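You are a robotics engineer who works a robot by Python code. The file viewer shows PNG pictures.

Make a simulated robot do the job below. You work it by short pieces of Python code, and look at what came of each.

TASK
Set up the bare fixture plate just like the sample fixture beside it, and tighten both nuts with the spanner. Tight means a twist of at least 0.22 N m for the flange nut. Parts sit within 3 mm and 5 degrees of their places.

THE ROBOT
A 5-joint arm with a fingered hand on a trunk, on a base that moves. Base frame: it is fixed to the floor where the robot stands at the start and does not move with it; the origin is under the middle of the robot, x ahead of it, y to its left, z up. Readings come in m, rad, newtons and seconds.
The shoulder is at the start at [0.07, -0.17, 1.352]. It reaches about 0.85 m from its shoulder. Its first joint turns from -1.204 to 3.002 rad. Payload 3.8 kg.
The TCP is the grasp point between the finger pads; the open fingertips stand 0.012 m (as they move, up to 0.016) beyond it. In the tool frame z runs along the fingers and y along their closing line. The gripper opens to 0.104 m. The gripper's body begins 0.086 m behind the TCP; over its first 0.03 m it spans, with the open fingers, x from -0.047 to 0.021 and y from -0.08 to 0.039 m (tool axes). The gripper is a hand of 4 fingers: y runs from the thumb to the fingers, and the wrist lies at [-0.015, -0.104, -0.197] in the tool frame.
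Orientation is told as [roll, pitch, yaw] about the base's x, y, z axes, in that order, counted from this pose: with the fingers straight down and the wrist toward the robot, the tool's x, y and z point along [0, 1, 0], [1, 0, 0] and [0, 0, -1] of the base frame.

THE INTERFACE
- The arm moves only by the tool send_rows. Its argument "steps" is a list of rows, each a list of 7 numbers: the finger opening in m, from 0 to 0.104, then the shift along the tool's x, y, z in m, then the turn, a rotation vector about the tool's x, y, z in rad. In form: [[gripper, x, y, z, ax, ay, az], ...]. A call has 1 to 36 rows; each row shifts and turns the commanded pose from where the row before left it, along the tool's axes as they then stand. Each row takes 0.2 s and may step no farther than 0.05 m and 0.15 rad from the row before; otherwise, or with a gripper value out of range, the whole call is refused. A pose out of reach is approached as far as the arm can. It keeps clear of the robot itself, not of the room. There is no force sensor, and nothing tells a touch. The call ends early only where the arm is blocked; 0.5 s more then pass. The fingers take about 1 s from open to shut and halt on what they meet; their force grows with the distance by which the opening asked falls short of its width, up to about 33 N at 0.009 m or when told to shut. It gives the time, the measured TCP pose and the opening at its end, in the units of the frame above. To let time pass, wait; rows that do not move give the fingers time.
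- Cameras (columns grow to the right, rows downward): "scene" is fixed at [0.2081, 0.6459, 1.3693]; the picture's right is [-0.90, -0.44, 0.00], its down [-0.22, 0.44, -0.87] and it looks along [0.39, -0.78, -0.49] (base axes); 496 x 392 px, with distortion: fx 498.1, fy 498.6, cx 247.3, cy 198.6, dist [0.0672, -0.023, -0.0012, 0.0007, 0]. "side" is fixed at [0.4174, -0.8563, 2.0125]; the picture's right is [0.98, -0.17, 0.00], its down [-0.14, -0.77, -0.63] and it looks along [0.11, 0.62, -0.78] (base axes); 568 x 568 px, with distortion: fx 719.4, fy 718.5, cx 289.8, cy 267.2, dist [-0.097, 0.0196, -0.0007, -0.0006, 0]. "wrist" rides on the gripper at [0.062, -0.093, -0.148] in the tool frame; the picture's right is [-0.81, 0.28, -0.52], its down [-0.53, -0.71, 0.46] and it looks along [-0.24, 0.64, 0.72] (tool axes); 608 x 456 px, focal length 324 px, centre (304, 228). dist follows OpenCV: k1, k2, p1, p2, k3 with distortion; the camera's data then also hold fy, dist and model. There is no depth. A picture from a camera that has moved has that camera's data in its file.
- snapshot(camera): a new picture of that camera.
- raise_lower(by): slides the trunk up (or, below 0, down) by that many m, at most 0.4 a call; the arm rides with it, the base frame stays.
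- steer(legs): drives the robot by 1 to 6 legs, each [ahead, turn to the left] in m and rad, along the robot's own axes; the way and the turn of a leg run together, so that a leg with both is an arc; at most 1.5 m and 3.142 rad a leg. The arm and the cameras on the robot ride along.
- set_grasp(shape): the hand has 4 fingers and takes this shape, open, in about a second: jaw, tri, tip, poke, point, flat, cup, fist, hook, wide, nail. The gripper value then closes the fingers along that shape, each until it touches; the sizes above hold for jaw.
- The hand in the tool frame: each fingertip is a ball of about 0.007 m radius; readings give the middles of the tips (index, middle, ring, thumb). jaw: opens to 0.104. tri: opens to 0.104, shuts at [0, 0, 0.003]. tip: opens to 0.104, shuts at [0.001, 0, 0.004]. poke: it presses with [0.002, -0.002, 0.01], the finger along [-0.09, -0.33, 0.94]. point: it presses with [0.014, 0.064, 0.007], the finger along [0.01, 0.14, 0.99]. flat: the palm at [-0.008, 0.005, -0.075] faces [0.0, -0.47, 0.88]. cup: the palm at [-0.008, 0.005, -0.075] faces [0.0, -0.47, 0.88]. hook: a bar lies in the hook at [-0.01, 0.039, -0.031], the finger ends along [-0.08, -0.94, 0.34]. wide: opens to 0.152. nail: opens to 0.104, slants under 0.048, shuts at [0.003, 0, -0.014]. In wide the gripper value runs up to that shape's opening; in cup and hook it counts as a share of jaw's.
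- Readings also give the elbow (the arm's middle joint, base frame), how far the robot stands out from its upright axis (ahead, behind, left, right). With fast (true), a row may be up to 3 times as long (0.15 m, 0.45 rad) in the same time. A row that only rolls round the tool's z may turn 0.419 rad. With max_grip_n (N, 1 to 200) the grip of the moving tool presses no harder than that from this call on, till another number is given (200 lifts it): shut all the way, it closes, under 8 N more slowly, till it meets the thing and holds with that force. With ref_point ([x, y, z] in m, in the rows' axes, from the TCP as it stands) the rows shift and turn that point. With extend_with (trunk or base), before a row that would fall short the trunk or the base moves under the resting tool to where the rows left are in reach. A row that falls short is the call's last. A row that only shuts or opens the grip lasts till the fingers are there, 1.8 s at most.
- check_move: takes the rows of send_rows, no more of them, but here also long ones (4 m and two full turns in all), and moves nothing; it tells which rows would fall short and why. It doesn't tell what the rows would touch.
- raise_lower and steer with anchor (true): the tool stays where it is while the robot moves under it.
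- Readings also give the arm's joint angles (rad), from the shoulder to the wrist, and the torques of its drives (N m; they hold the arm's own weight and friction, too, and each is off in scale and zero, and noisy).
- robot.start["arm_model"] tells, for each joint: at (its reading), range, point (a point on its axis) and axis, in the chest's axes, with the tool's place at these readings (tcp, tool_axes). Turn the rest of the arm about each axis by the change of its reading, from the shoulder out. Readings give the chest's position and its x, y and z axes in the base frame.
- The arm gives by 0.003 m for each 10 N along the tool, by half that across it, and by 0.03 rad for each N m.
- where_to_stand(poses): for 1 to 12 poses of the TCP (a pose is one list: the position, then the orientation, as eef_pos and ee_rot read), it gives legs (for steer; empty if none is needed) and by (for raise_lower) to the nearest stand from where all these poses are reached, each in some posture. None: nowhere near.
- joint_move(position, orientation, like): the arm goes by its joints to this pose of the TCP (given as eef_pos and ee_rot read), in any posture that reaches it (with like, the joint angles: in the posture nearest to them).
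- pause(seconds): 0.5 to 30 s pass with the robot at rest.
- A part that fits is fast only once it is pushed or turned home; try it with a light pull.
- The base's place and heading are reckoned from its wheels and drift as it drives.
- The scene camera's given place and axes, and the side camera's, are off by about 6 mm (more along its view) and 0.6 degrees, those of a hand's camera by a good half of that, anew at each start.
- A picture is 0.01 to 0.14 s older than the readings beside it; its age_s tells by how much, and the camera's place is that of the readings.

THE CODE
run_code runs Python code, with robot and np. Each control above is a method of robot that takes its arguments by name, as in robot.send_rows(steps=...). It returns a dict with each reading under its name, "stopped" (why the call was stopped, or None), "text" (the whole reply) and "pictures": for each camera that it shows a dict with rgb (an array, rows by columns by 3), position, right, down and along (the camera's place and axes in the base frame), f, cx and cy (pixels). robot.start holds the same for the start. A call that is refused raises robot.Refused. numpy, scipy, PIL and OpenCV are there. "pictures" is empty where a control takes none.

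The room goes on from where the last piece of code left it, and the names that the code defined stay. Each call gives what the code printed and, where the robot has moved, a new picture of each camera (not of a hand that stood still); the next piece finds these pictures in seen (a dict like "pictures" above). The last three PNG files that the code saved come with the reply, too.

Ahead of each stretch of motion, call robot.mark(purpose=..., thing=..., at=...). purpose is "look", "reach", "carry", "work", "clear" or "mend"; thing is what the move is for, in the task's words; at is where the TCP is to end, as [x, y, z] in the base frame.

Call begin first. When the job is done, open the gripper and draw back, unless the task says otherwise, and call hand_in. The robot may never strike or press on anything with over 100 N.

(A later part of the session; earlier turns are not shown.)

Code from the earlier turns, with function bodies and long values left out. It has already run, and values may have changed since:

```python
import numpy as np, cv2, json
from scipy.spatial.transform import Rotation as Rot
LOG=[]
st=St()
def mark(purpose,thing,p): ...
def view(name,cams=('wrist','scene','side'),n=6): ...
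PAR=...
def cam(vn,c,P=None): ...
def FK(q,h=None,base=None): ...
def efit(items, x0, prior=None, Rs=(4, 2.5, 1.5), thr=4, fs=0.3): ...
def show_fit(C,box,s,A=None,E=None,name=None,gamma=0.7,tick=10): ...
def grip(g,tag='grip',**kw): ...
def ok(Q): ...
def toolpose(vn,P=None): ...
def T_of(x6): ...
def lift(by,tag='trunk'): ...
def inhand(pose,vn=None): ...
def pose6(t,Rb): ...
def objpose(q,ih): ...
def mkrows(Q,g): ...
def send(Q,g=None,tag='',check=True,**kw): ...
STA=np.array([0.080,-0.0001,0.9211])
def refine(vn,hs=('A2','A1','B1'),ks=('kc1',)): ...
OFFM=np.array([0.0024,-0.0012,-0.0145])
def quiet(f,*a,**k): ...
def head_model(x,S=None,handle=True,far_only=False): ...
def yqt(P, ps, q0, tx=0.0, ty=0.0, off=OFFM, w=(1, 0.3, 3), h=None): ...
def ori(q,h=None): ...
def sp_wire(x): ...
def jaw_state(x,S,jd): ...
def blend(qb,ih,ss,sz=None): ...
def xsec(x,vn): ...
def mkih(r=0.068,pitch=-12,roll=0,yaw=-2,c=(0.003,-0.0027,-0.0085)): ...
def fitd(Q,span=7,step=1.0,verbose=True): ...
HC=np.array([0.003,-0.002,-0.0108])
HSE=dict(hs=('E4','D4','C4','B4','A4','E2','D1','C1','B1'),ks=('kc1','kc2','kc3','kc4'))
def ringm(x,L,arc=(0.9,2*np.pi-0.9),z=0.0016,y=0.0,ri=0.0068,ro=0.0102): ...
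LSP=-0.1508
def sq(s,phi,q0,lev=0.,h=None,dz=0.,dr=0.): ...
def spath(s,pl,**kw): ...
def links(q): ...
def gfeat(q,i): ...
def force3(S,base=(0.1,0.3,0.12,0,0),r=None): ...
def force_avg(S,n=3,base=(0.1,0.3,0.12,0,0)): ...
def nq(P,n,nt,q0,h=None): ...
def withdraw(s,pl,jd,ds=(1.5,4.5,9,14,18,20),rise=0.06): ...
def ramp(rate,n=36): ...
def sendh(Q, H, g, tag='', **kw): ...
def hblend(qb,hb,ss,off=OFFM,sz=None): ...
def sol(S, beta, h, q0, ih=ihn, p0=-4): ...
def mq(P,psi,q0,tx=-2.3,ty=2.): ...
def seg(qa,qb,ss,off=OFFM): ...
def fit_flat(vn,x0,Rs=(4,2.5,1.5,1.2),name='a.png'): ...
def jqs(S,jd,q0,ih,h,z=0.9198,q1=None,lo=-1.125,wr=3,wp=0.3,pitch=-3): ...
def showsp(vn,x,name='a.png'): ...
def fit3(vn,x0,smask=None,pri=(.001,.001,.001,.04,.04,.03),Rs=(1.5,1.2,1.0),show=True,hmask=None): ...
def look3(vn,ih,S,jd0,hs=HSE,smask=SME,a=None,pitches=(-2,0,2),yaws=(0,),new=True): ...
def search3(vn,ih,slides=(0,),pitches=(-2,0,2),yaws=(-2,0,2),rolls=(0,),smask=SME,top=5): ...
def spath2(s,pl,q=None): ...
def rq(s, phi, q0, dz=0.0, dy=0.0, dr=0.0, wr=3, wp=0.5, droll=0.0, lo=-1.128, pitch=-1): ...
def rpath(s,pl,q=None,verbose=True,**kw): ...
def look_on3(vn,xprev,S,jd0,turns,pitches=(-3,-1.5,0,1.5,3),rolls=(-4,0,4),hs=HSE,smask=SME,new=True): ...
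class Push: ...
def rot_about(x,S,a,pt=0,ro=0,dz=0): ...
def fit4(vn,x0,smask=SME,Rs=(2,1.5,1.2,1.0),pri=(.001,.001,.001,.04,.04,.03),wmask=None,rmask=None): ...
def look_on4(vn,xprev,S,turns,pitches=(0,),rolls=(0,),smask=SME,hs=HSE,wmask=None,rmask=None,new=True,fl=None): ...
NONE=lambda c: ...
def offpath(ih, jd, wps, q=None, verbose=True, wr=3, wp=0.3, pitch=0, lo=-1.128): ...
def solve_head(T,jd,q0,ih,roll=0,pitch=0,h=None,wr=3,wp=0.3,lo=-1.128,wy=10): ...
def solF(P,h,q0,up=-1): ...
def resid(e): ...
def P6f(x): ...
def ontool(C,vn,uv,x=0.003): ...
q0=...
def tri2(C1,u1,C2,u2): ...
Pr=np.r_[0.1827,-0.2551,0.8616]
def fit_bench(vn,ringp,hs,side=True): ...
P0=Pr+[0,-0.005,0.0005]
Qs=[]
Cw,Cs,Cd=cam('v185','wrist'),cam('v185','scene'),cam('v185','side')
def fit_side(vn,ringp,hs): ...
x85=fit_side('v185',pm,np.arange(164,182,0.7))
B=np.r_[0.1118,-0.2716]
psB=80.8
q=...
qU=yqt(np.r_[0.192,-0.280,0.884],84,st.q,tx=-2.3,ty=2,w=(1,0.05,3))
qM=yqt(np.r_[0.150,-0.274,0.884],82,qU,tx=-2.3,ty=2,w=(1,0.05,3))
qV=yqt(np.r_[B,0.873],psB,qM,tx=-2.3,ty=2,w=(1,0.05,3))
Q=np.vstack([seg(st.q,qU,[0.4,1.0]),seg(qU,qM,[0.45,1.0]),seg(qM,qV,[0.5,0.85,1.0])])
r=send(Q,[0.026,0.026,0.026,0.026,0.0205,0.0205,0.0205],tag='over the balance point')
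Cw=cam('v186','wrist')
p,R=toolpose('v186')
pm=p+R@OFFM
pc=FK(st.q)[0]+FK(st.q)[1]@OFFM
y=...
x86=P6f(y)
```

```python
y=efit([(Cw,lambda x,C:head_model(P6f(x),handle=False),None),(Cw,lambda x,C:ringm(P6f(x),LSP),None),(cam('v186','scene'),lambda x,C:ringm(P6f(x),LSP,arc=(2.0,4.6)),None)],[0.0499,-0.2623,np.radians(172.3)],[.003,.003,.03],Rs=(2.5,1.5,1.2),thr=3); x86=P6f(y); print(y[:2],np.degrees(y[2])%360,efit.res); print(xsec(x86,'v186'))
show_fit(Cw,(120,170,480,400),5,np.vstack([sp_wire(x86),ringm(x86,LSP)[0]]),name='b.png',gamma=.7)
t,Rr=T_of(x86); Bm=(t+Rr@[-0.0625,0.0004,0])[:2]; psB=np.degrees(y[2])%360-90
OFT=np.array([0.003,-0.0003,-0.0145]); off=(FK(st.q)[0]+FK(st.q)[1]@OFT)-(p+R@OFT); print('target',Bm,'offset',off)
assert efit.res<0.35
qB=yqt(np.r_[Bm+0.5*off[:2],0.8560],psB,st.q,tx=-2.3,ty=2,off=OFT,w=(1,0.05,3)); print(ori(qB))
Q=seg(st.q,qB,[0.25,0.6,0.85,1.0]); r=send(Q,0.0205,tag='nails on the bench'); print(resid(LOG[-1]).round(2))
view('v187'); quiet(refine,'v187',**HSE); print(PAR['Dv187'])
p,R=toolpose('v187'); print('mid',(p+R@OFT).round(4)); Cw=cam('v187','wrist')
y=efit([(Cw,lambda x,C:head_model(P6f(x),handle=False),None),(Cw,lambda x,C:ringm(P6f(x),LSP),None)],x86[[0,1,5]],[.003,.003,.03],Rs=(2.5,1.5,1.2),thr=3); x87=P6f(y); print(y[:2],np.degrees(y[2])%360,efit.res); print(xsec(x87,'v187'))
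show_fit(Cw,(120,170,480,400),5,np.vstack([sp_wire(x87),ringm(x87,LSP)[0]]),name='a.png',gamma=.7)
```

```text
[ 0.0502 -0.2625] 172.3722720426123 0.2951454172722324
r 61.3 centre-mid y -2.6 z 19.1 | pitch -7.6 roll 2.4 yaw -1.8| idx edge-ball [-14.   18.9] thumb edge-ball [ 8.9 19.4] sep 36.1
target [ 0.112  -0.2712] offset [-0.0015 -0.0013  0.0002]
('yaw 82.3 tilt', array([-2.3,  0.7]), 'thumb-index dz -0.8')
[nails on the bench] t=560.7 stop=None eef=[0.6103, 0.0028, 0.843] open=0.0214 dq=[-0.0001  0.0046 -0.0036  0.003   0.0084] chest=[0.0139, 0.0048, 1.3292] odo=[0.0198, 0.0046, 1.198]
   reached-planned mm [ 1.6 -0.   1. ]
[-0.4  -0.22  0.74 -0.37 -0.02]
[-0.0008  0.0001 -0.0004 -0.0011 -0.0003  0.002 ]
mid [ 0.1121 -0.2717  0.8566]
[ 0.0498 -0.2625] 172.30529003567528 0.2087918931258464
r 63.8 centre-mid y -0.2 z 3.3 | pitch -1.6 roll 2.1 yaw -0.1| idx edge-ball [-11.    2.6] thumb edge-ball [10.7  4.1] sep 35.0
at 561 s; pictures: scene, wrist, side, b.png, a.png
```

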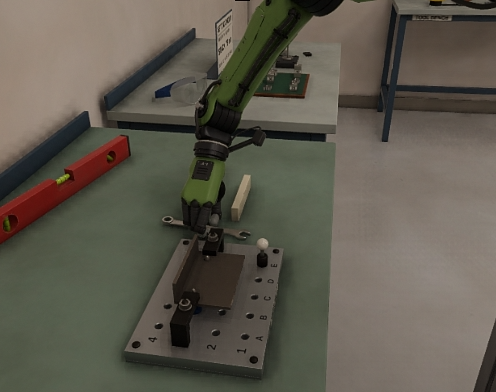

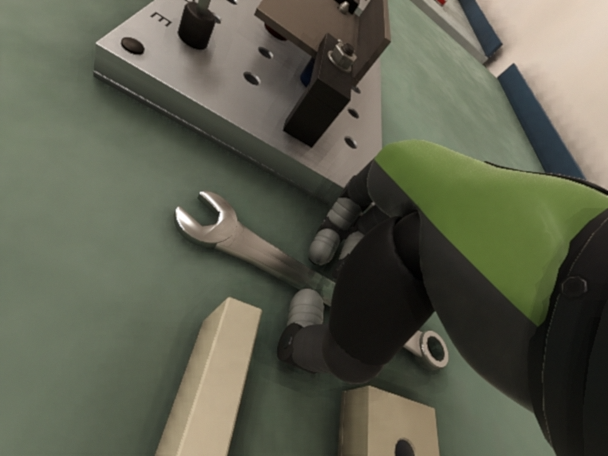

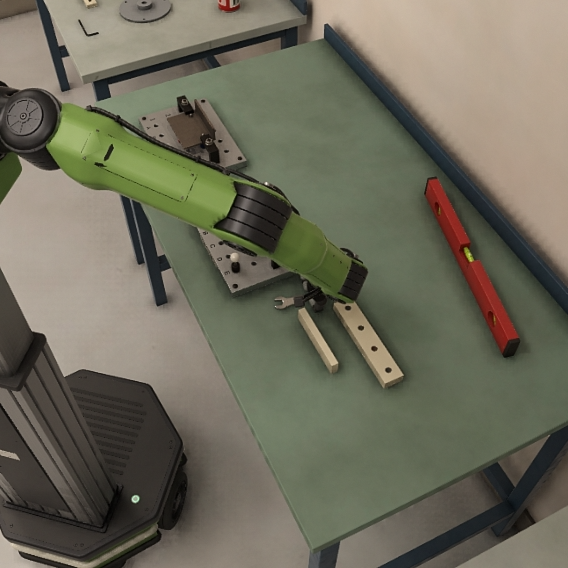

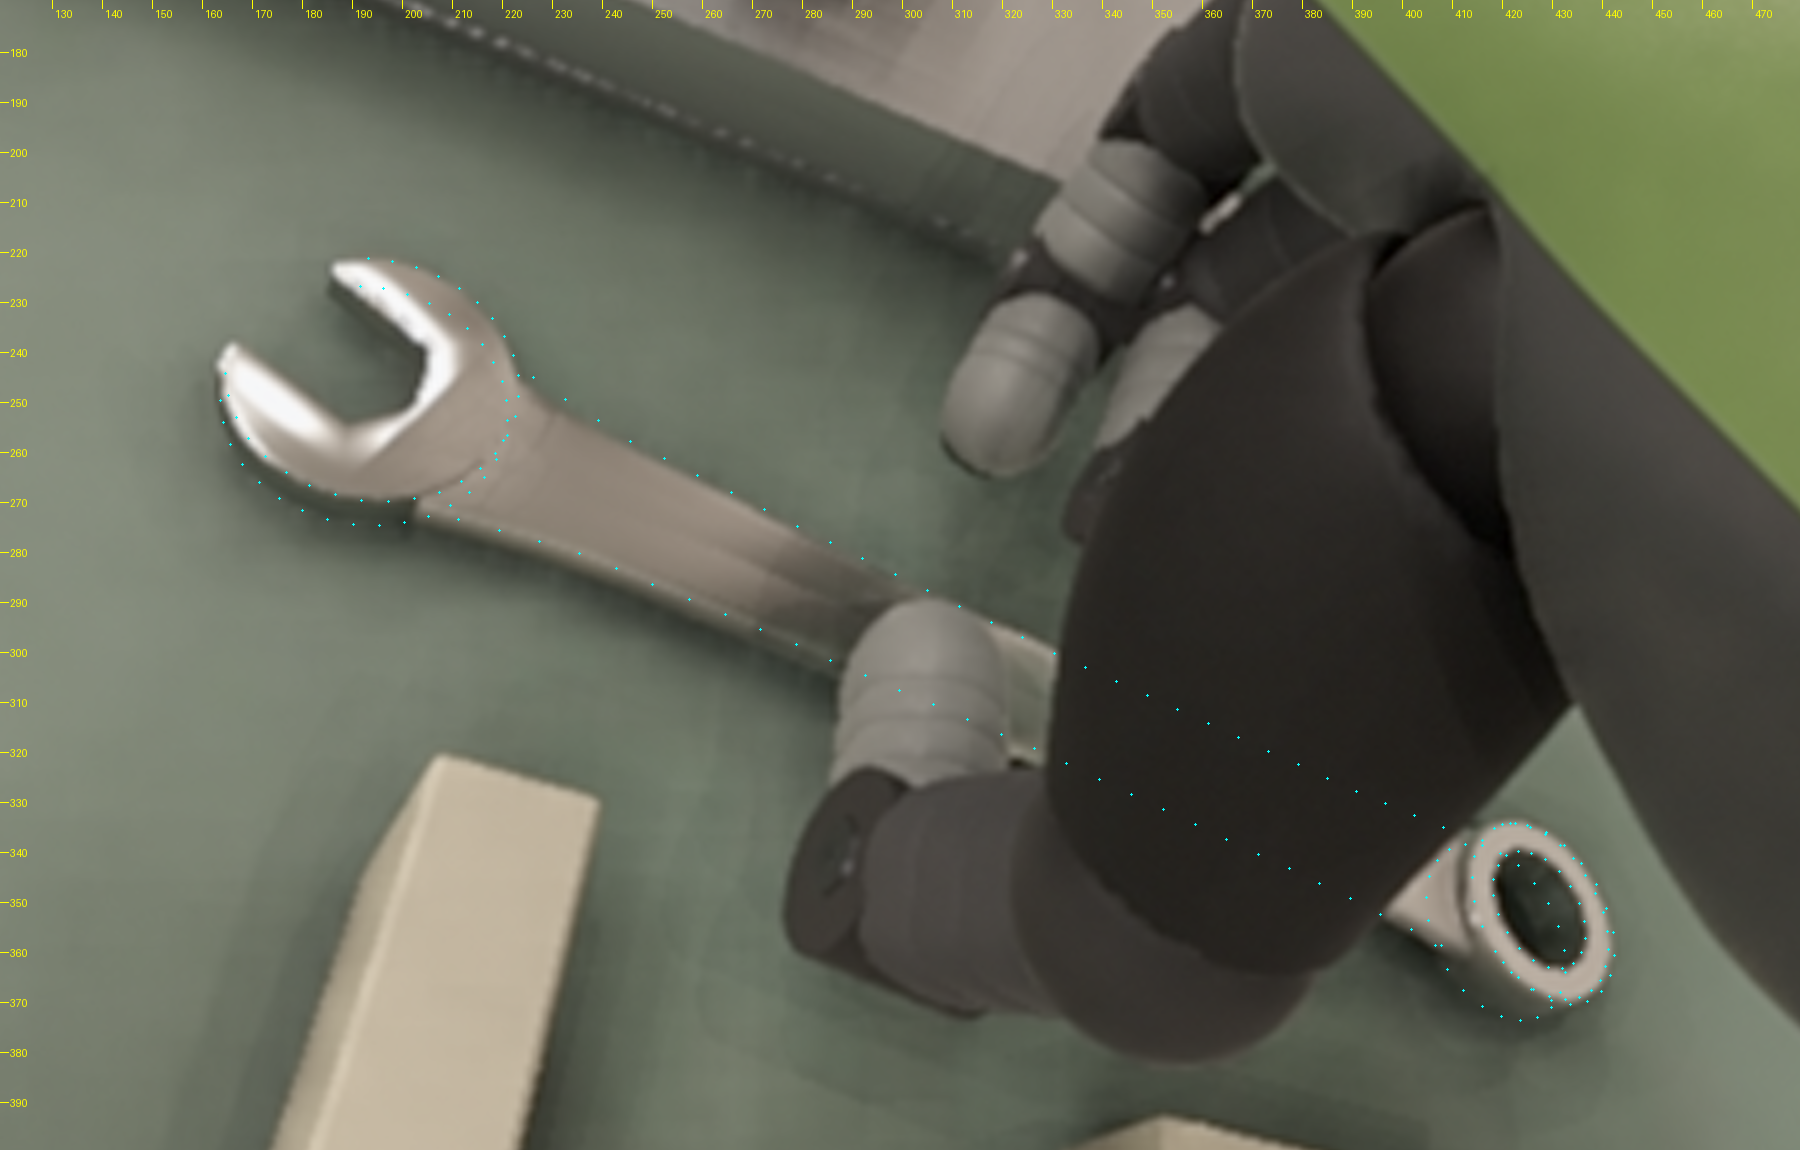

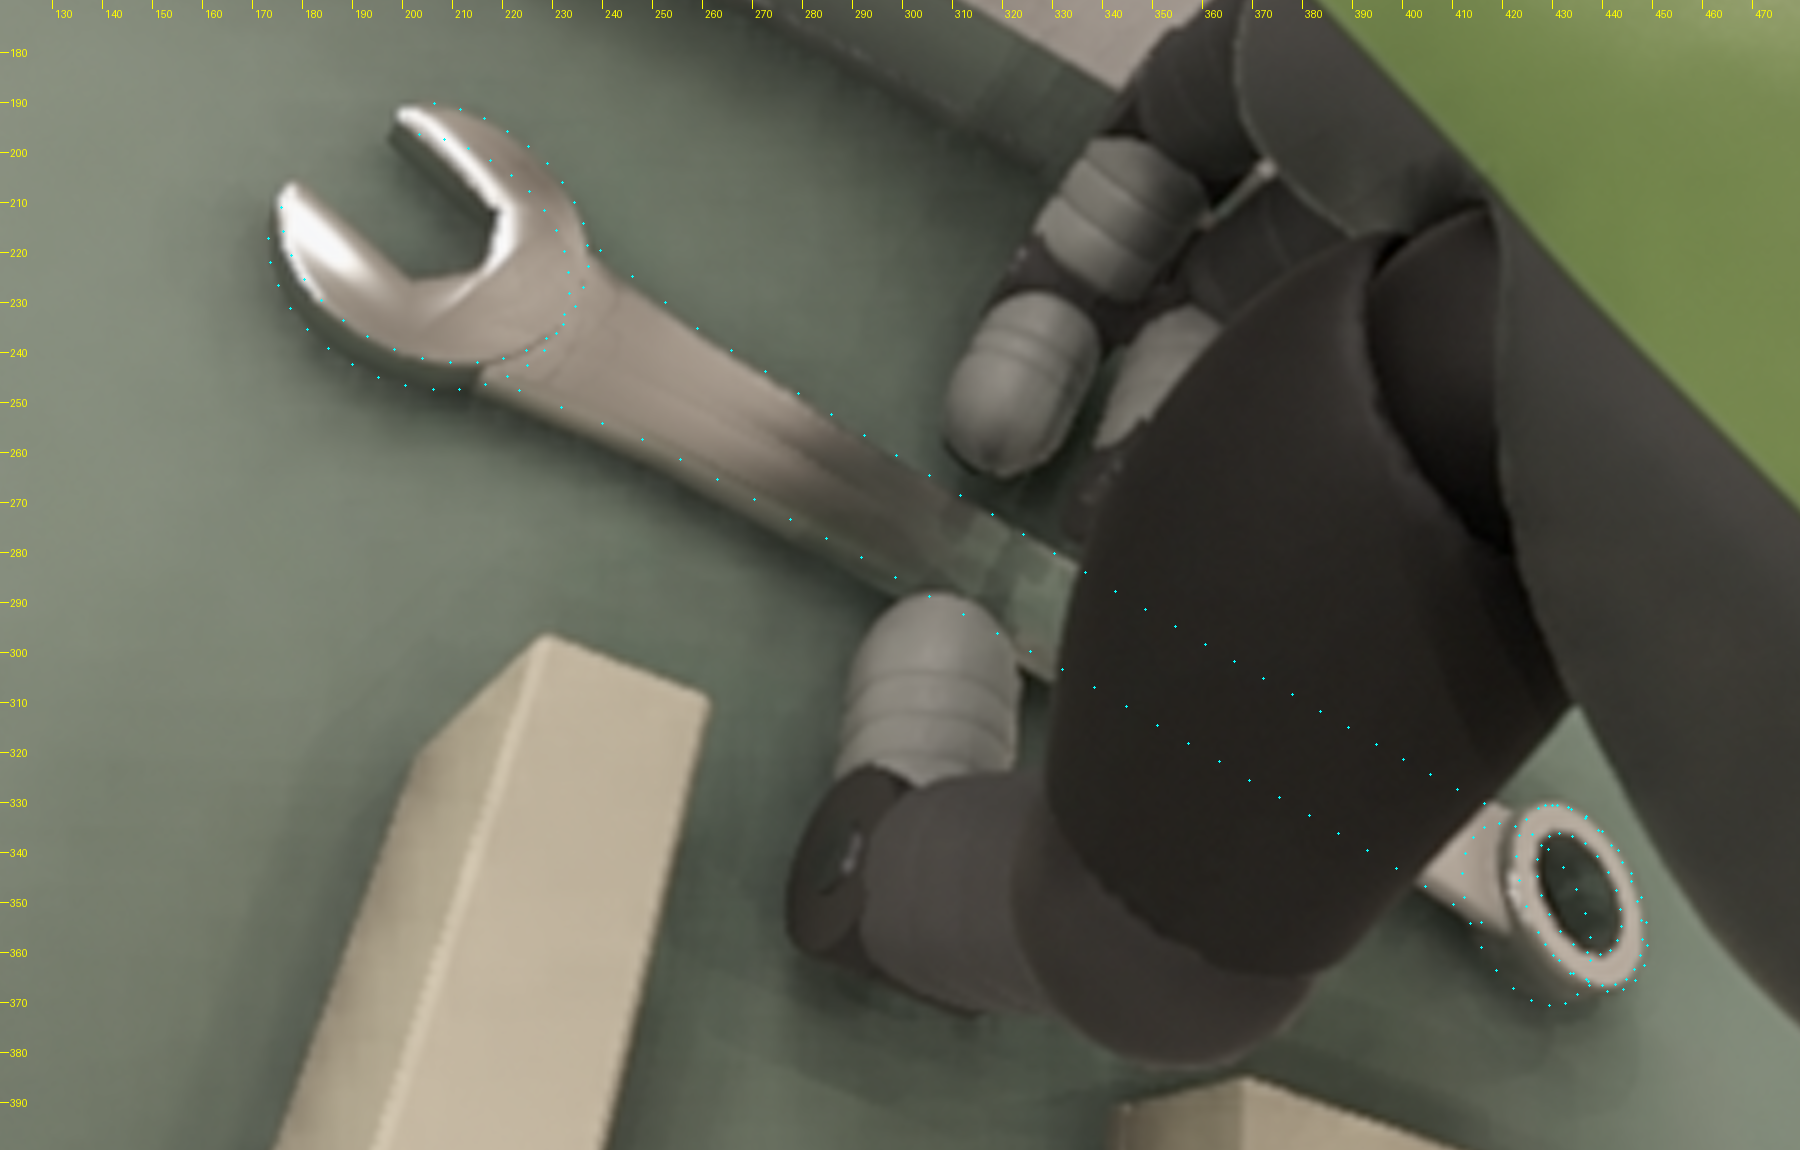

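```python
r=grip(0.0,'pinch the spanner',max_grip_n=6)
qL=yqt(FK(st.q)[0]+FK(st.q)[1]@OFT+[0,0,0.028],psB+4,st.q,tx=-2.3,ty=2,off=OFT,w=(1,0.05,3)); print(ori(qL))
Q=seg(st.q,qL,[0.06,0.2,0.42,0.68,0.9,1.0]); r=send(Q,0.0,tag='lift the spanner',max_grip_n=5); print(r['fingertips'])
view('v188'); quiet(refine,'v188',**HSE); print(PAR['Dv188'])
ih0=mkih(r=0.064,pitch=-5,roll=0,yaw=0,c=(0.003,-0.0005,-0.0087))
x88=search3('v188',ih0,slides=(0,),pitches=(-6,-3,0,3,6),yaws=(-2,0,2),rolls=(-16,-8,0,8,16),smask=None,top=8); showsp('v188',x88)
```

```text
[pinch the spanner] t=561.4 stop=None eef=[0.6102, 0.0049, 0.8429] open=0.0122 dq=[ 0.0019  0.0046 -0.0036  0.001   0.0064] chest=[0.0134, 0.005, 1.3292] odo=[0.0198, 0.0046, 1.198]
[[0.0035, 0.0114, -0.0141], [-0.0085, -0.0049, -0.047], [-0.0251, -0.0073, -0.0563], [0.0015, -0.0144, -0.0156]]
('yaw 86.3 tilt', array([-2.3,  7.5]), 'thumb-index dz -0.8')
[lift the spanner] t=562.9 stop=None eef=[0.6099, 0.001, 0.8677] open=0.0074 dq=[-0.0007  0.0009 -0.0021 -0.0011  0.0015] chest=[0.0161, 0.0044, 1.3284] odo=[0.0198, 0.0046, 1.198]
   reached-planned mm [ 0.8 -0.9 -0.8]
[[0.0042, 0.0102, -0.014], [-0.0094, -0.0026, -0.0569], [-0.0248, -0.0052, -0.0637], [0.0031, -0.0134, -0.0149]]
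[-0.      0.0006 -0.0007 -0.0011 -0.0005  0.0002]
v188 res 0.31 n 274 [ 0.0482 -0.2676  0.8821]
   r 62.8 centre-mid y 2.3 z 6.0 | pitch -4.6 roll -16.6 yaw 0.1| idx edge-ball [-3.2  3.7] thumb edge-ball [7.7 8.3] sep 23.6
at 563 s; pictures: scene, wrist, side, a.png
```

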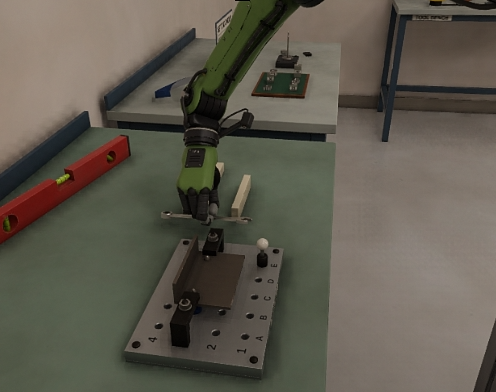

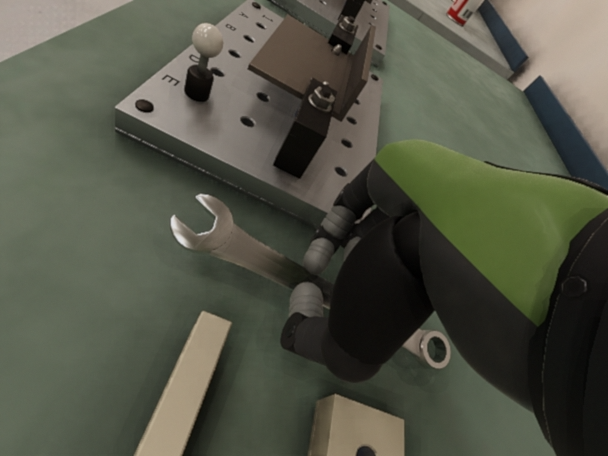

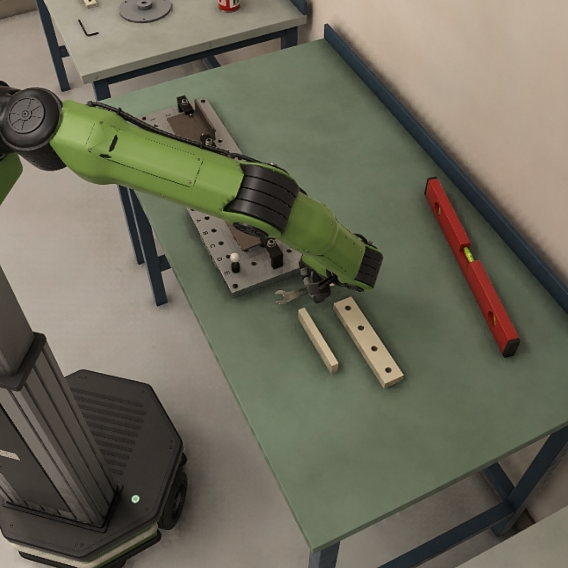

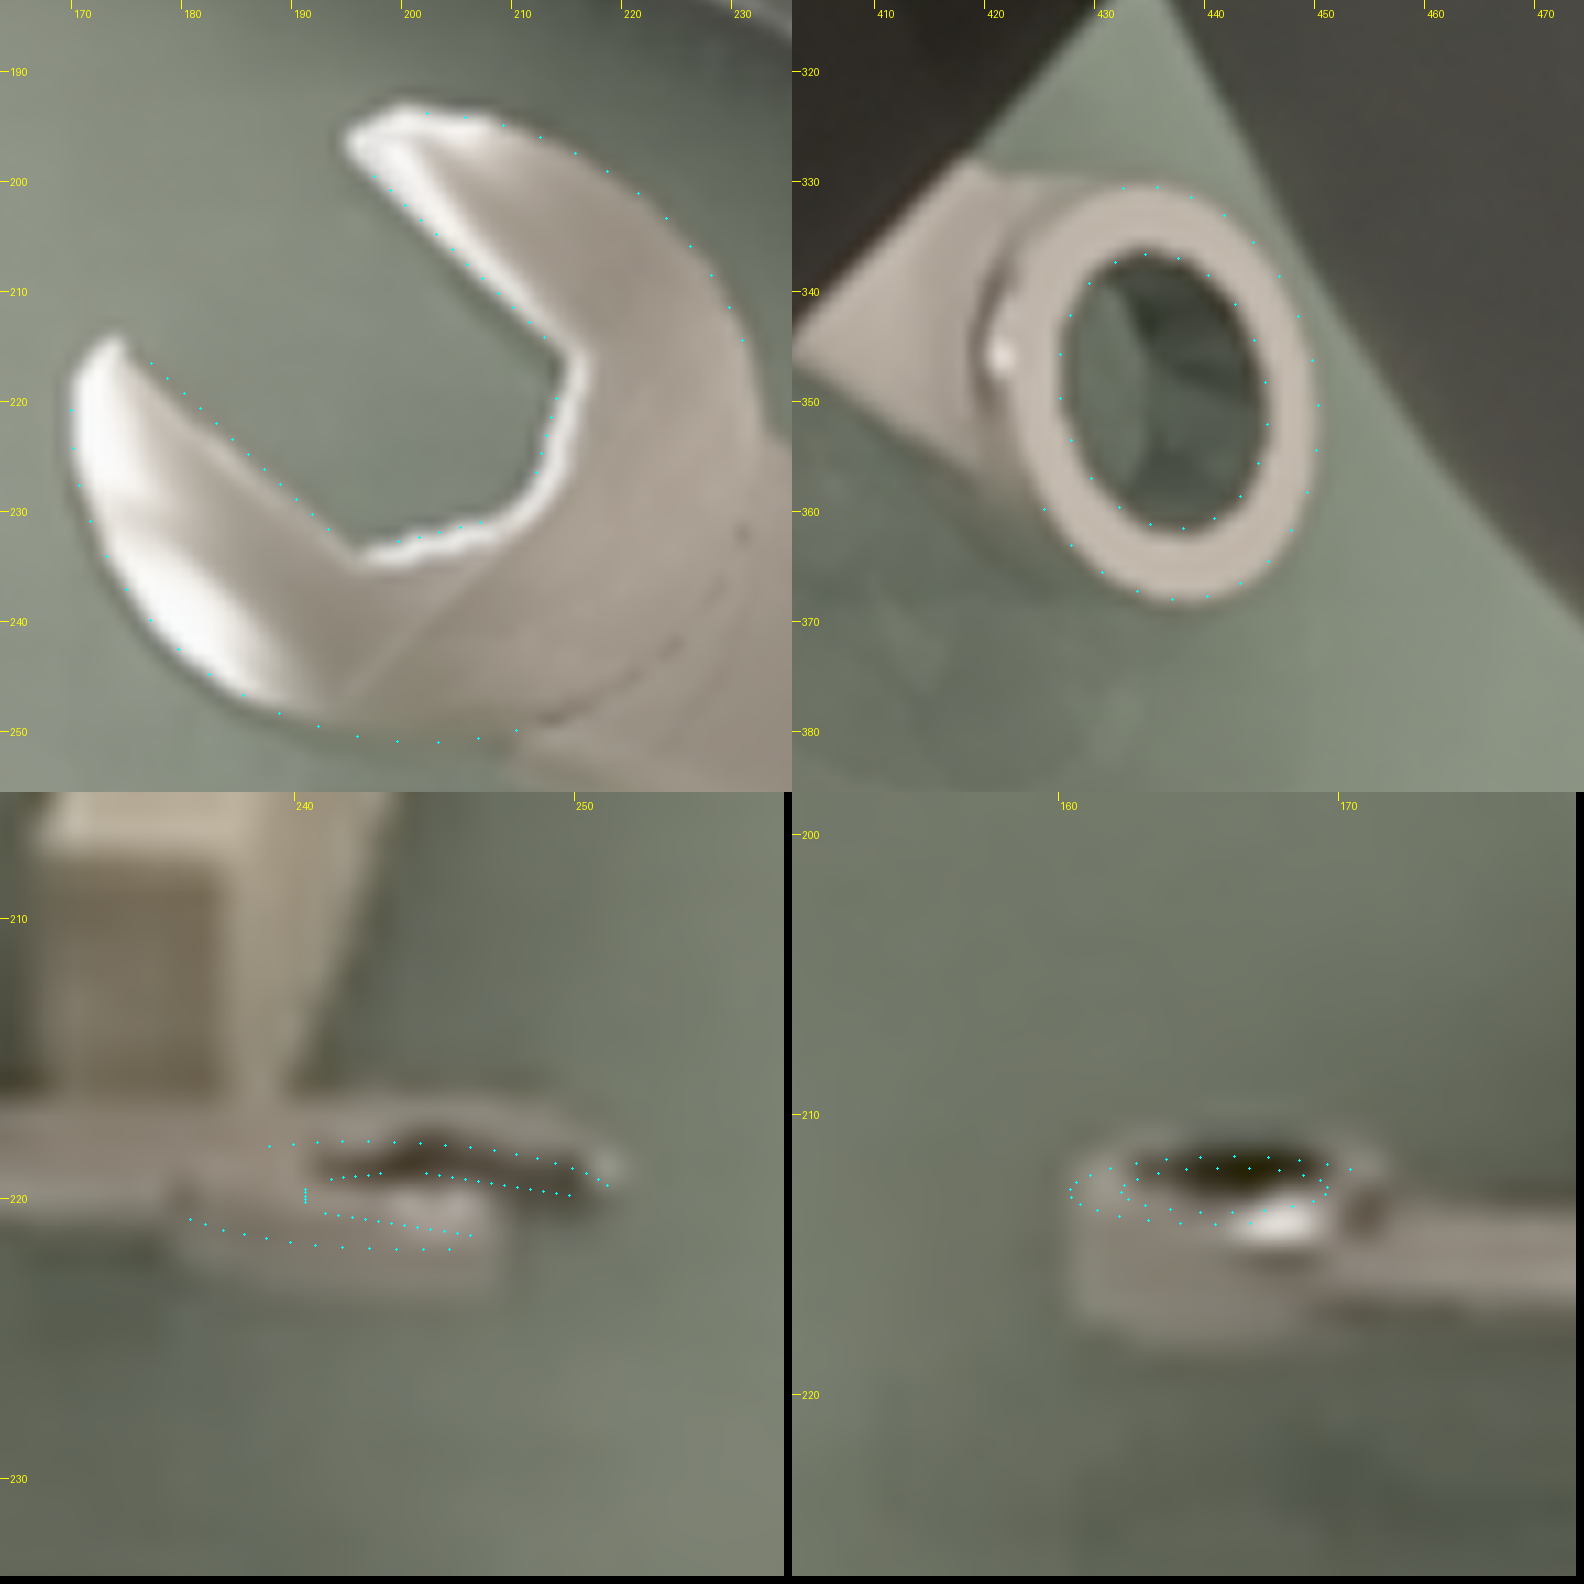

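```python
def best3(vn,x0,ds=(0,1.5,3,4.5),rolls=(0,4,8),pitches=(0,),smask=None,verbose=False):
    C=cam(vn,'wrist'); t,R=T_of(x0); d=C['position']-t; d/=np.linalg.norm(d); out=[]
    for s in ds:
        for ro in rolls:
            for pt in pitches:
                x=pose6(t+d*s/1000,R@Rot.from_euler('yx',[-pt,ro],degrees=True).as_matrix()); y=fit3(vn,x,smask=smask,show=False,Rs=(1.5,1.2,1.0)); out.append((fit3.sc,y,efit.res,efit.n))
    out.sort(key=lambda a:a[0])
    if verbose:
        for o in out[:5]: print('%.3f res %.2f n %d'%(o[0],o[2],o[3]),xsec(o[1],vn))
    return fit3(vn,out[0][1],smask=smask,Rs=(1.2,1.0))
x88=best3('v188',x88,pitches=(0,1.5),verbose=True); showsp('v188',x88)
```

```text
-0.152 res 0.20 n 271 r 62.9 centre-mid y 1.3 z 4.6 | pitch -4.0 roll -15.4 yaw -0.3| idx edge-ball [-4.2  2.4] thumb edge-ball [6.7 6.8] sep 23.6
-0.152 res 0.20 n 271 r 62.9 centre-mid y 1.4 z 4.7 | pitch -4.0 roll -15.6 yaw -0.4| idx edge-ball [-4.1  2.5] thumb edge-ball [6.8 6.9] sep 23.6
-0.151 res 0.20 n 271 r 62.9 centre-mid y 1.3 z 4.6 | pitch -4.0 roll -15.9 yaw -0.3| idx edge-ball [-4.1  2.4] thumb edge-ball [6.8 6.9] sep 23.6
-0.126 res 0.23 n 271 r 62.9 centre-mid y 1.4 z 4.8 | pitch -3.9 roll -15.7 yaw -0.4| idx edge-ball [-4.   2.6] thumb edge-ball [6.9 7.1] sep 23.6
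-0.125 res 0.23 n 271 r 62.9 centre-mid y 1.4 z 4.8 | pitch -3.9 roll -15.7 yaw -0.4| idx edge-ball [-4.   2.6] thumb edge-ball [6.9 7.1] sep 23.6
v188 res 0.24 n 271 [ 0.0483 -0.269   0.884 ]
   r 62.9 centre-mid y 1.4 z 4.8 | pitch -3.9 roll -15.6 yaw -0.4| idx edge-ball [-4.   2.6] thumb edge-ball [6.9 7.1] sep 23.6
at 563 s; pictures: a.png
```

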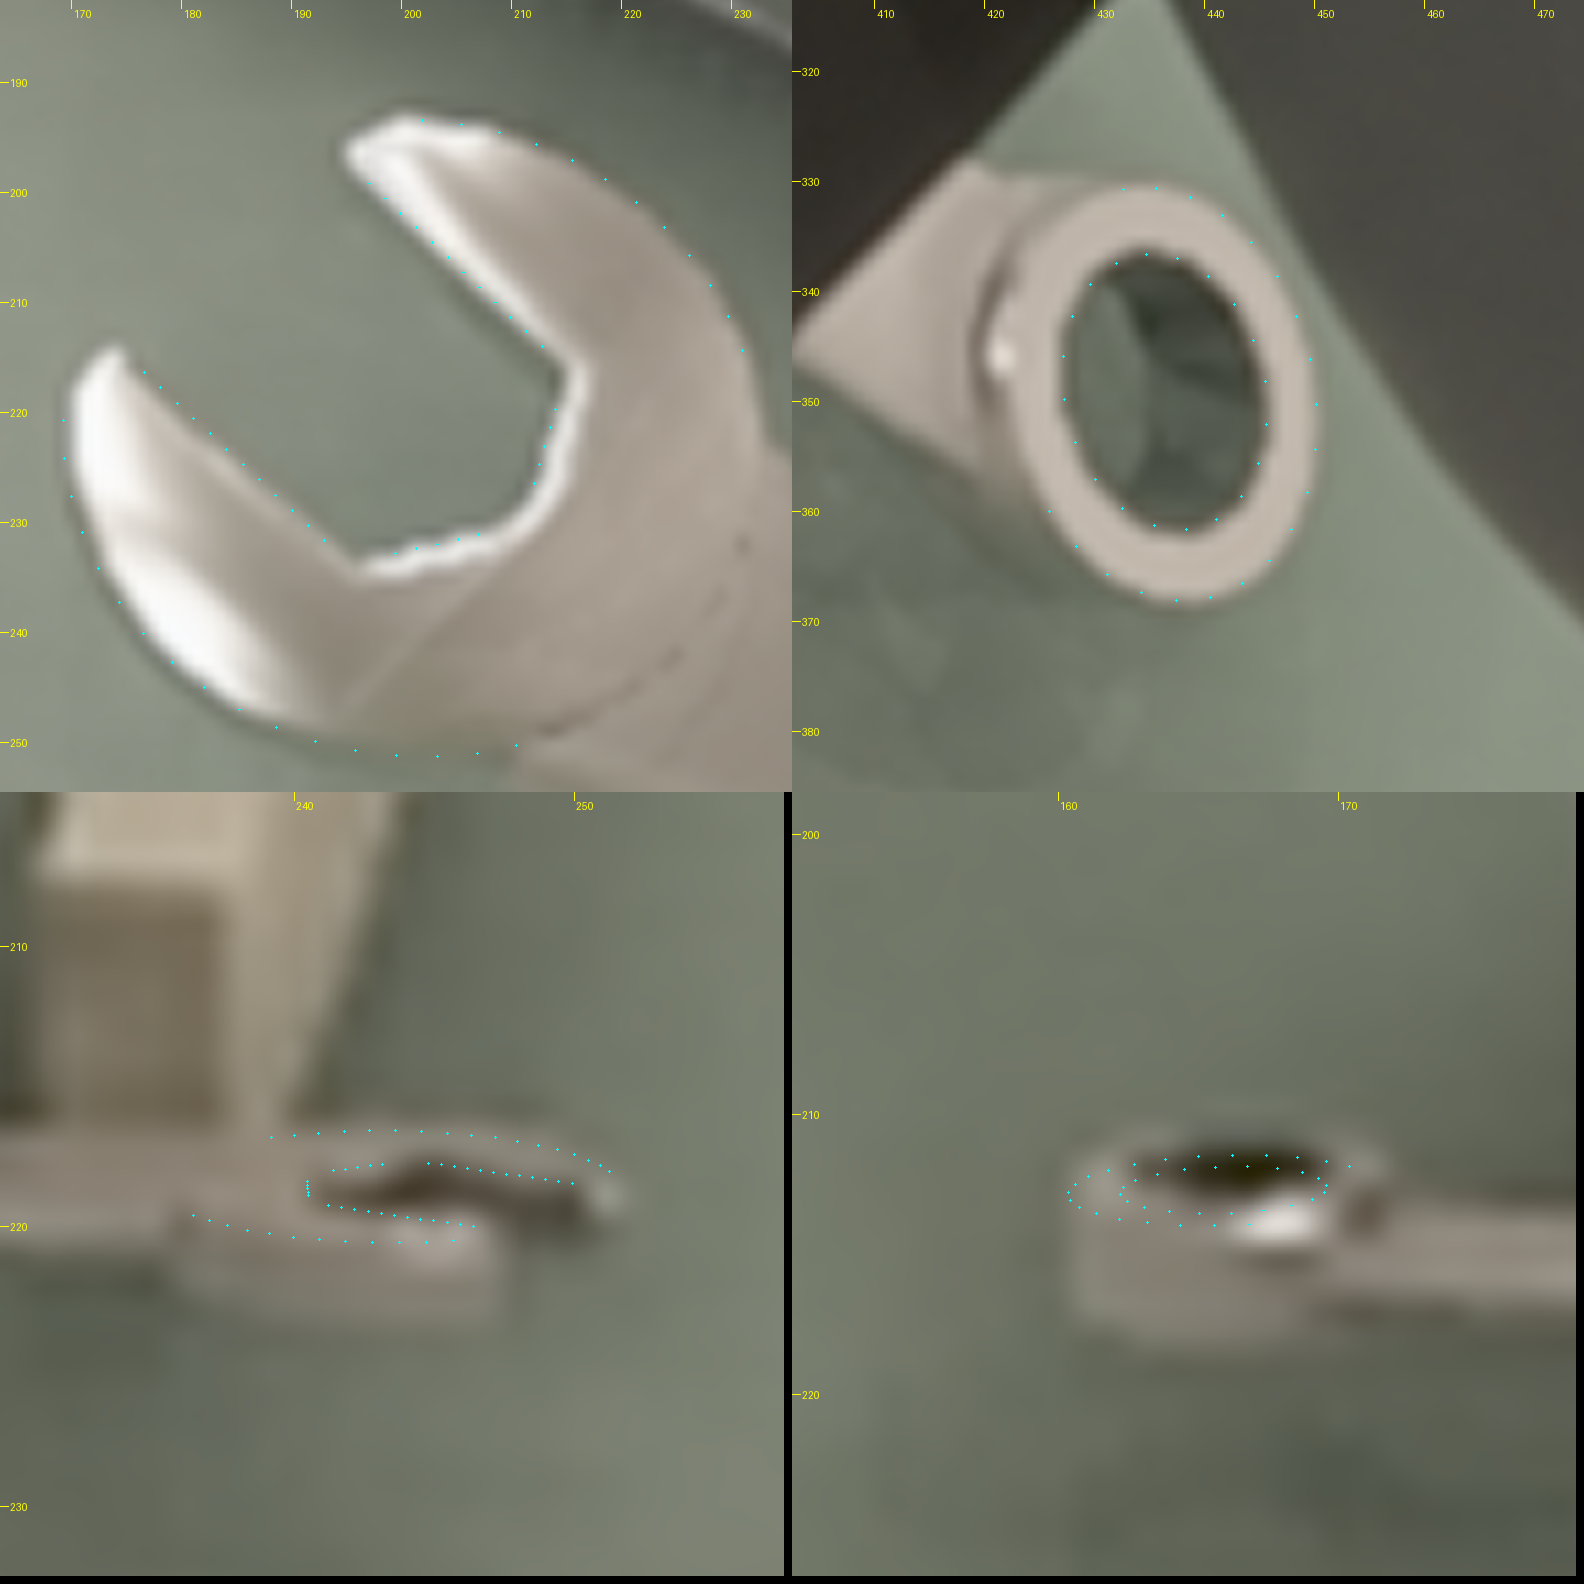

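```python
print(HSE)
ihA=inhand(x88,'v188')
for h in (1.26,1.275,1.29):
    q=np.array([-1.0,2.35,1.5,0.6,1.25]); o=[]
    for jd,ro in ((199.4,0),(193,0),(183,-10),(170,-10),(160,-10),(150,-10),(145,-10)):
        q,a=solve_head(np.r_[STA[:2],0.9198],jd,q,ihA,ro,0,h=h); o.append('%5.1f/%4.1f'%(a[1],a[2]))
        if jd==199.4: q0=q.copy()
    print('h',h,q0.round(2),' '.join(o),q.round(2))
```

```text
{'hs': ('E4', 'D4', 'C4', 'B4', 'A4', 'E2', 'D1', 'C1', 'B1'), 'ks': ('kc1', 'kc2', 'kc3', 'kc4')}
h 1.26 [-1.06  2.41  1.52  0.59  1.25]  -2.5/ 0.0  -1.2/ 0.0  -5.4/-10.0   0.7/-10.0   5.7/-10.0  11.3/-10.0  14.4/-10.0 [-0.89  1.89  1.61  0.37  1.79]
h 1.275 [-1.06  2.4   1.57  0.47  1.22]  -6.2/ 0.1  -4.7/ 0.0  -9.8/-9.9  -3.2/-10.0   1.9/-10.0   7.3/-10.0  10.2/-10.0 [-0.92  1.91  1.65  0.28  1.76]
h 1.29 [-1.06  2.38  1.64  0.33  1.18] -10.9/ 0.2  -8.7/ 0.1 -15.9/-9.8  -8.0/-9.9  -2.6/-10.0   2.8/-10.0   5.6/-10.0 [-0.95  1.94  1.69  0.16  1.75]
at 563 s; pictures: none, as the robot has not moved
```

```python
hA=1.281; JDA=199.4
e=np.array([np.cos(np.radians(JDA)),np.sin(np.radians(JDA)),0]); TA=np.r_[STA[:2],0.9375]-0.024*e
qA,a=solve_head(TA,JDA,np.array([-1.06,2.4,1.55,0.5,1.22]),ihA,0,0,h=hA); print(qA.round(3),a.round(1))
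t0=objpose(st.q,ihA)[:3]; t1=objpose(qA,ihA)[:3]; print(t0,t1)
ss=np.array([0.004,0.015,0.04,0.085,0.15,0.24,0.35,0.47,0.59,0.70,0.80,0.885,0.945,0.985,1.0]); sz=np.array([0.05,0.16,0.33,0.51,0.67,0.8,0.89,0.95,0.98,1,1,1,1,1,1])
Q=blend(qA,ihA,ss,sz)
for q in Q:
    p,R=FK(q); x=objpose(q,ihA); print(q.round(2),'head',x[:3].round(3),'pinch',(p+R@HC).round(3),jaw_state(x,STA,JDA).split('|')[1])
print(ok(Q)); rows=np.array(mkrows(Q,0.0)); print(np.linalg.norm(rows[:,1:4],axis=1).round(3),np.linalg.norm(rows[:,4:],axis=1).round(3))
```

```text
[-1.047  2.407  1.512  0.506  1.218] [-0.  -8.3  0.1]
[ 0.0475 -0.2689  0.8848] [0.1026 0.0079 0.9849]
[-1.1   1.47  1.14  0.92  1.  ] head [ 0.048 -0.268  0.89 ] pinch [ 0.111 -0.271  0.883]  yaw err -36.0 pitch 8.8 roll -16.2 
[-1.11  1.5   1.13  0.97  1.02] head [ 0.048 -0.265  0.901] pinch [ 0.111 -0.266  0.893]  yaw err -34.2 pitch 10.6 roll -16.0 
[-1.12  1.54  1.12  1.04  1.04] head [ 0.05  -0.258  0.918] pinch [ 0.112 -0.256  0.907]  yaw err -31.4 pitch 13.1 roll -15.9 
[-1.12  1.6   1.11  1.1   1.07] head [ 0.052 -0.245  0.936] pinch [ 0.114 -0.24   0.922]  yaw err -28.4 pitch 15.6 roll -16.0 
[-1.11  1.65  1.13  1.13  1.09] head [ 0.056 -0.227  0.952] pinch [ 0.117 -0.219  0.937]  yaw err -25.2 pitch 17.2 roll -16.3 
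[-1.09  1.72  1.16  1.13  1.11] head [ 0.061 -0.202  0.965] pinch [ 0.121 -0.19   0.949]  yaw err -21.8 pitch 17.5 roll -16.4 
[-1.07  1.79  1.22  1.09  1.13] head [ 0.067 -0.172  0.974] pinch [ 0.127 -0.156  0.96 ]  yaw err -18.5 pitch 16.2 roll -16.0 
[-1.05  1.88  1.28  1.01  1.14] head [ 0.073 -0.139  0.98 ] pinch [ 0.133 -0.12   0.968]  yaw err -15.4 pitch 13.3 roll -15.0 
[-1.04  1.97  1.35  0.91  1.15] head [ 0.08  -0.106  0.983] pinch [ 0.139 -0.083  0.975]  yaw err -12.5 pitch 9.4 roll -13.1 
[-1.03  2.07  1.4   0.8   1.16] head [ 0.086 -0.075  0.985] pinch [ 0.144 -0.05   0.981]  yaw err -9.7 pitch 5.0 roll -10.5 
[-1.03  2.18  1.45  0.7   1.18] head [ 0.092 -0.047  0.985] pinch [ 0.149 -0.019  0.985]  yaw err -7.0 pitch 0.6 roll -7.4 
[-1.03  2.27  1.49  0.61  1.19] head [ 0.096 -0.024  0.985] pinch [0.152 0.007 0.988]  yaw err -4.2 pitch -3.3 roll -4.3 
[-1.04  2.34  1.5   0.55  1.21] head [ 0.1   -0.007  0.985] pinch [0.154 0.025 0.991]  yaw err -2.1 pitch -5.9 roll -2.0 
[-1.04  2.39  1.51  0.52  1.21] head [0.102 0.004 0.985] pinch [0.155 0.038 0.992]  yaw err -0.6 pitch -7.7 roll -0.5 
[-1.05  2.41  1.51  0.51  1.22] head [0.103 0.008 0.985] pinch [0.155 0.042 0.993]  yaw err -0.0 pitch -8.3 roll 0.1 
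every row is in reach
[0.004 0.011 0.018 0.022 0.026 0.031 0.036 0.038 0.037 0.034 0.031 0.026 0.019 0.013 0.005] [0.021 0.044 0.066 0.068 0.061 0.058 0.065 0.081 0.098 0.103 0.108 0.098 0.07  0.046 0.017]
at 563 s; pictures: scene, wrist, side
```

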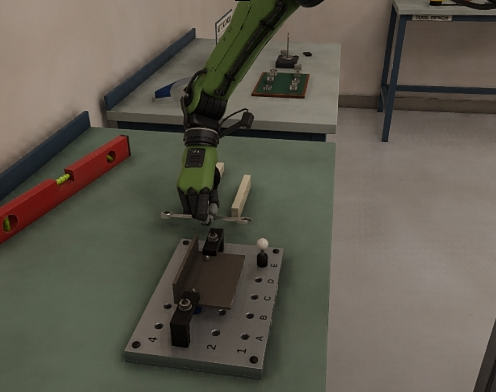

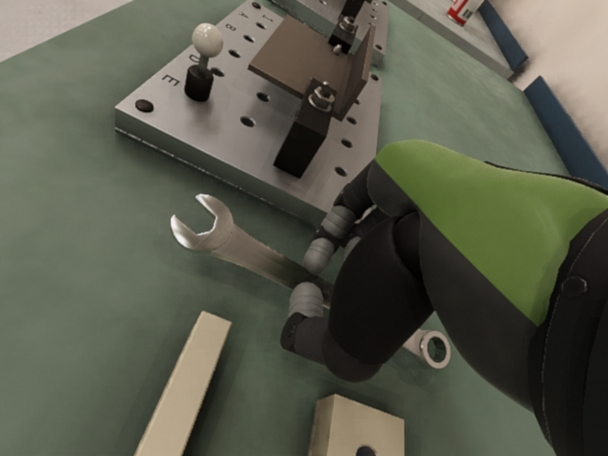

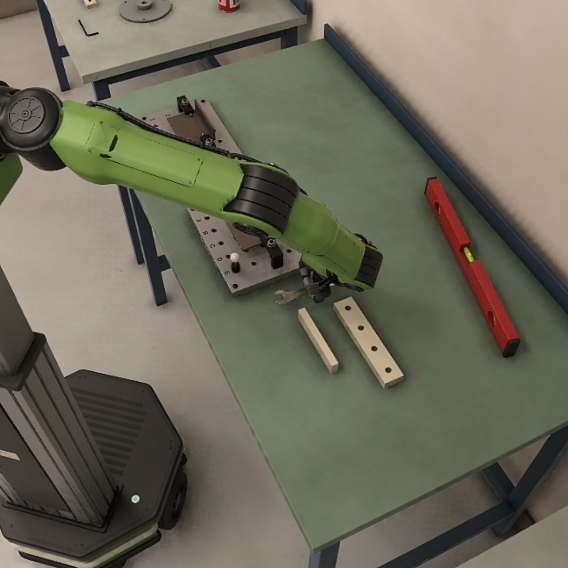

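```python
mark('carry','spanner to the flange nut at A3',FK(qA,hA)[0])
r=send(Q,0.0,tag='to nut A'); print(r['fingertips'])
view('v189')
HSA=dict(hs=('A4','B4','C4','A2','A1','B1','C1'),ks=('kc1','kc2','kc3','kc4'))
print({k:PAR[k] for k in PAR if k.startswith('kc')} if any(k.startswith('kc') for k in PAR) else list(PAR)[:30])
```

```text
[to nut A] t=564.8 stop=None eef=[0.5856, 0.1071, 0.9449] open=0.0073 dq=[-0.0321 -0.6424 -0.3113  0.6041 -0.0938] chest=[0.016, 0.0042, 1.3284] odo=[0.0198, 0.0046, 1.198]
time: 564.8
eef_pos: [0.5856, 0.1071, 0.9449]
ee_rot: [0.278, -0.086, 2.108]
opening: 0.0073
shape: nail
fingertips: [[0.0042, 0.0102, -0.014], [-0.0094, -0.0026, -0.0569], [-0.0248, -0.0052, -0.0637], [0.0031, -0.0134, -0.0149]]
joint angles: [-1.079, 1.765, 0.0, 1.201, 0.0, 1.11, 1.124]
joint torques: [6.84, 7.71, -0.08, -2.13, 0.07, 0.7, 0.05]
elbow: [0.5373, -0.0451, 1.3349]
out of reach, approached as far as the arm can: row 7 (row 7: the arm can't take that pose from this posture; short by 0.012 m and 0.017 rad)
joints allow a turn about the tool's z of: [0.0, 0.0]
trunk travel left (down, up): [-0.781, 0.159]
robot x, y, heading: [0.0198, 0.0046, 1.198]
stands out: [0.372, 0.272, 0.309, 0.689]
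chest position: [0.016, 0.0042, 1.3284]
chest axes: [[0.3643, 0.9313, 0.0002], [-0.9313, 0.3643, 0.0005], [0.0004, -0.0003, 1.0]]
   reached-planned mm [ -37.  -207.7  -36.1]
sync: reported-projected [ 2.2 -1.8 -2.8  3.1  0.8  0.9] projected-read [ 0.2 -2.1 -0.7 -6.4 -1.  -3.7]
Traceback (most recent call last):
  File "code385", line 2, in <module>
    r=send(Q,0.0,tag='to nut A'); print(r['fingertips'])
  File "code82", line 17, in send
    sync(); raise RuntimeError('fell short')
            ^^^^^^^^^^^^^^^^^^^^^^^^^^^^^^^^
RuntimeError: fell short
at 565 s; pictures: scene, wrist, side
```

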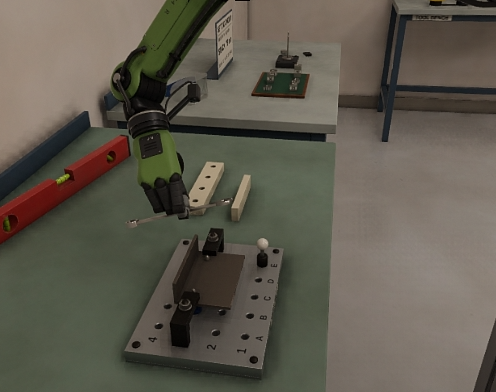

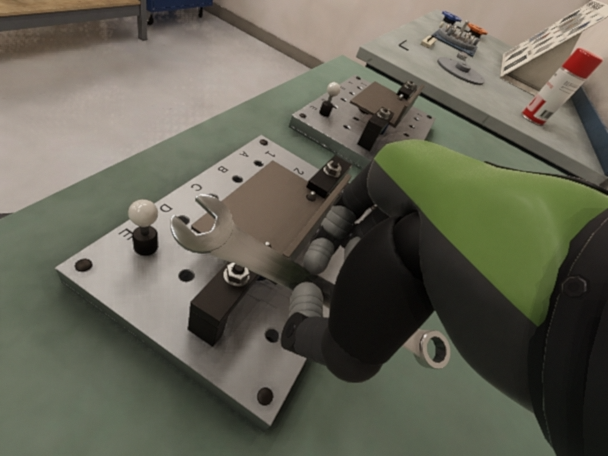

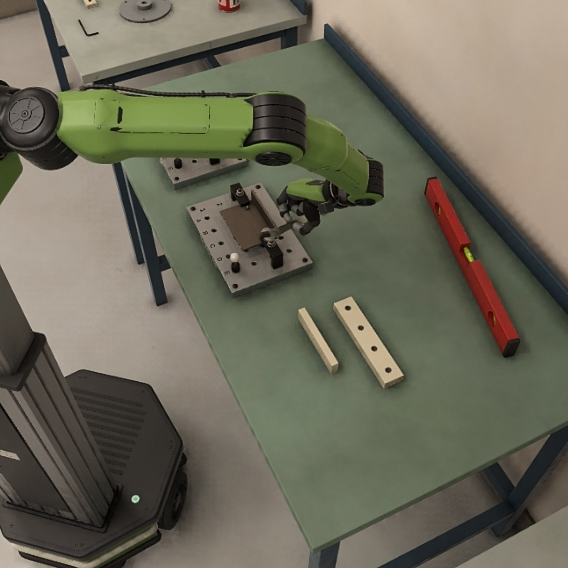

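```python
print(st.q)
t0=objpose(st.q,ihA)[:3]; print(t0)
ss=np.array([0.02,0.07,0.15,0.24,0.33,0.42,0.51,0.60,0.69,0.77,0.85,0.915,0.96,0.99,1.0]); sz=np.clip(ss*2.2,0,1)
Q=blend(qA,ihA,ss,sz); D=fitd(Q); print(D)
```

```text
[-1.0797  1.7644  1.1975  1.1059  1.1236]
[ 0.0648 -0.1829  0.9709]
0 [-1.08  1.78  1.21  1.1   1.13] -3.0 6.0
1 [-1.08  1.81  1.22  1.08  1.13] -1.5 7.5
2 [-1.08  1.86  1.25  1.04  1.14] -1.0 9.0
3 [-1.07  1.91  1.28  1.    1.15] 0.0 10.0
4 [-1.07  1.97  1.31  0.96  1.16] 0.0 10.0
5 [-1.06  2.02  1.34  0.91  1.17] 0.0 10.0
6 [-1.06  2.08  1.37  0.86  1.18] 0.0 10.0
7 [-1.05  2.13  1.4   0.8   1.18] 1.0 11.0
8 [-1.05  2.19  1.43  0.73  1.19] 2.0 12.0
9 [-1.05  2.25  1.45  0.67  1.2 ] 1.0 11.0
10 [-1.05  2.3   1.47  0.62  1.2 ] 0.0 10.0
11 [-1.05  2.35  1.49  0.57  1.21] 0.0 10.0
12 [-1.05  2.38  1.5   0.54  1.21] -1.0 10.0
13 [-1.05  2.4   1.51  0.51  1.22] -0.5 10.5
14 [-1.05  2.41  1.51  0.51  1.22] 0.0 11.0
[1.5 3.  4.  5.  5.  5.  5.  6.  7.  6.  5.  5.  4.5 5.  5.5]
at 565 s; pictures: scene, wrist, side
```

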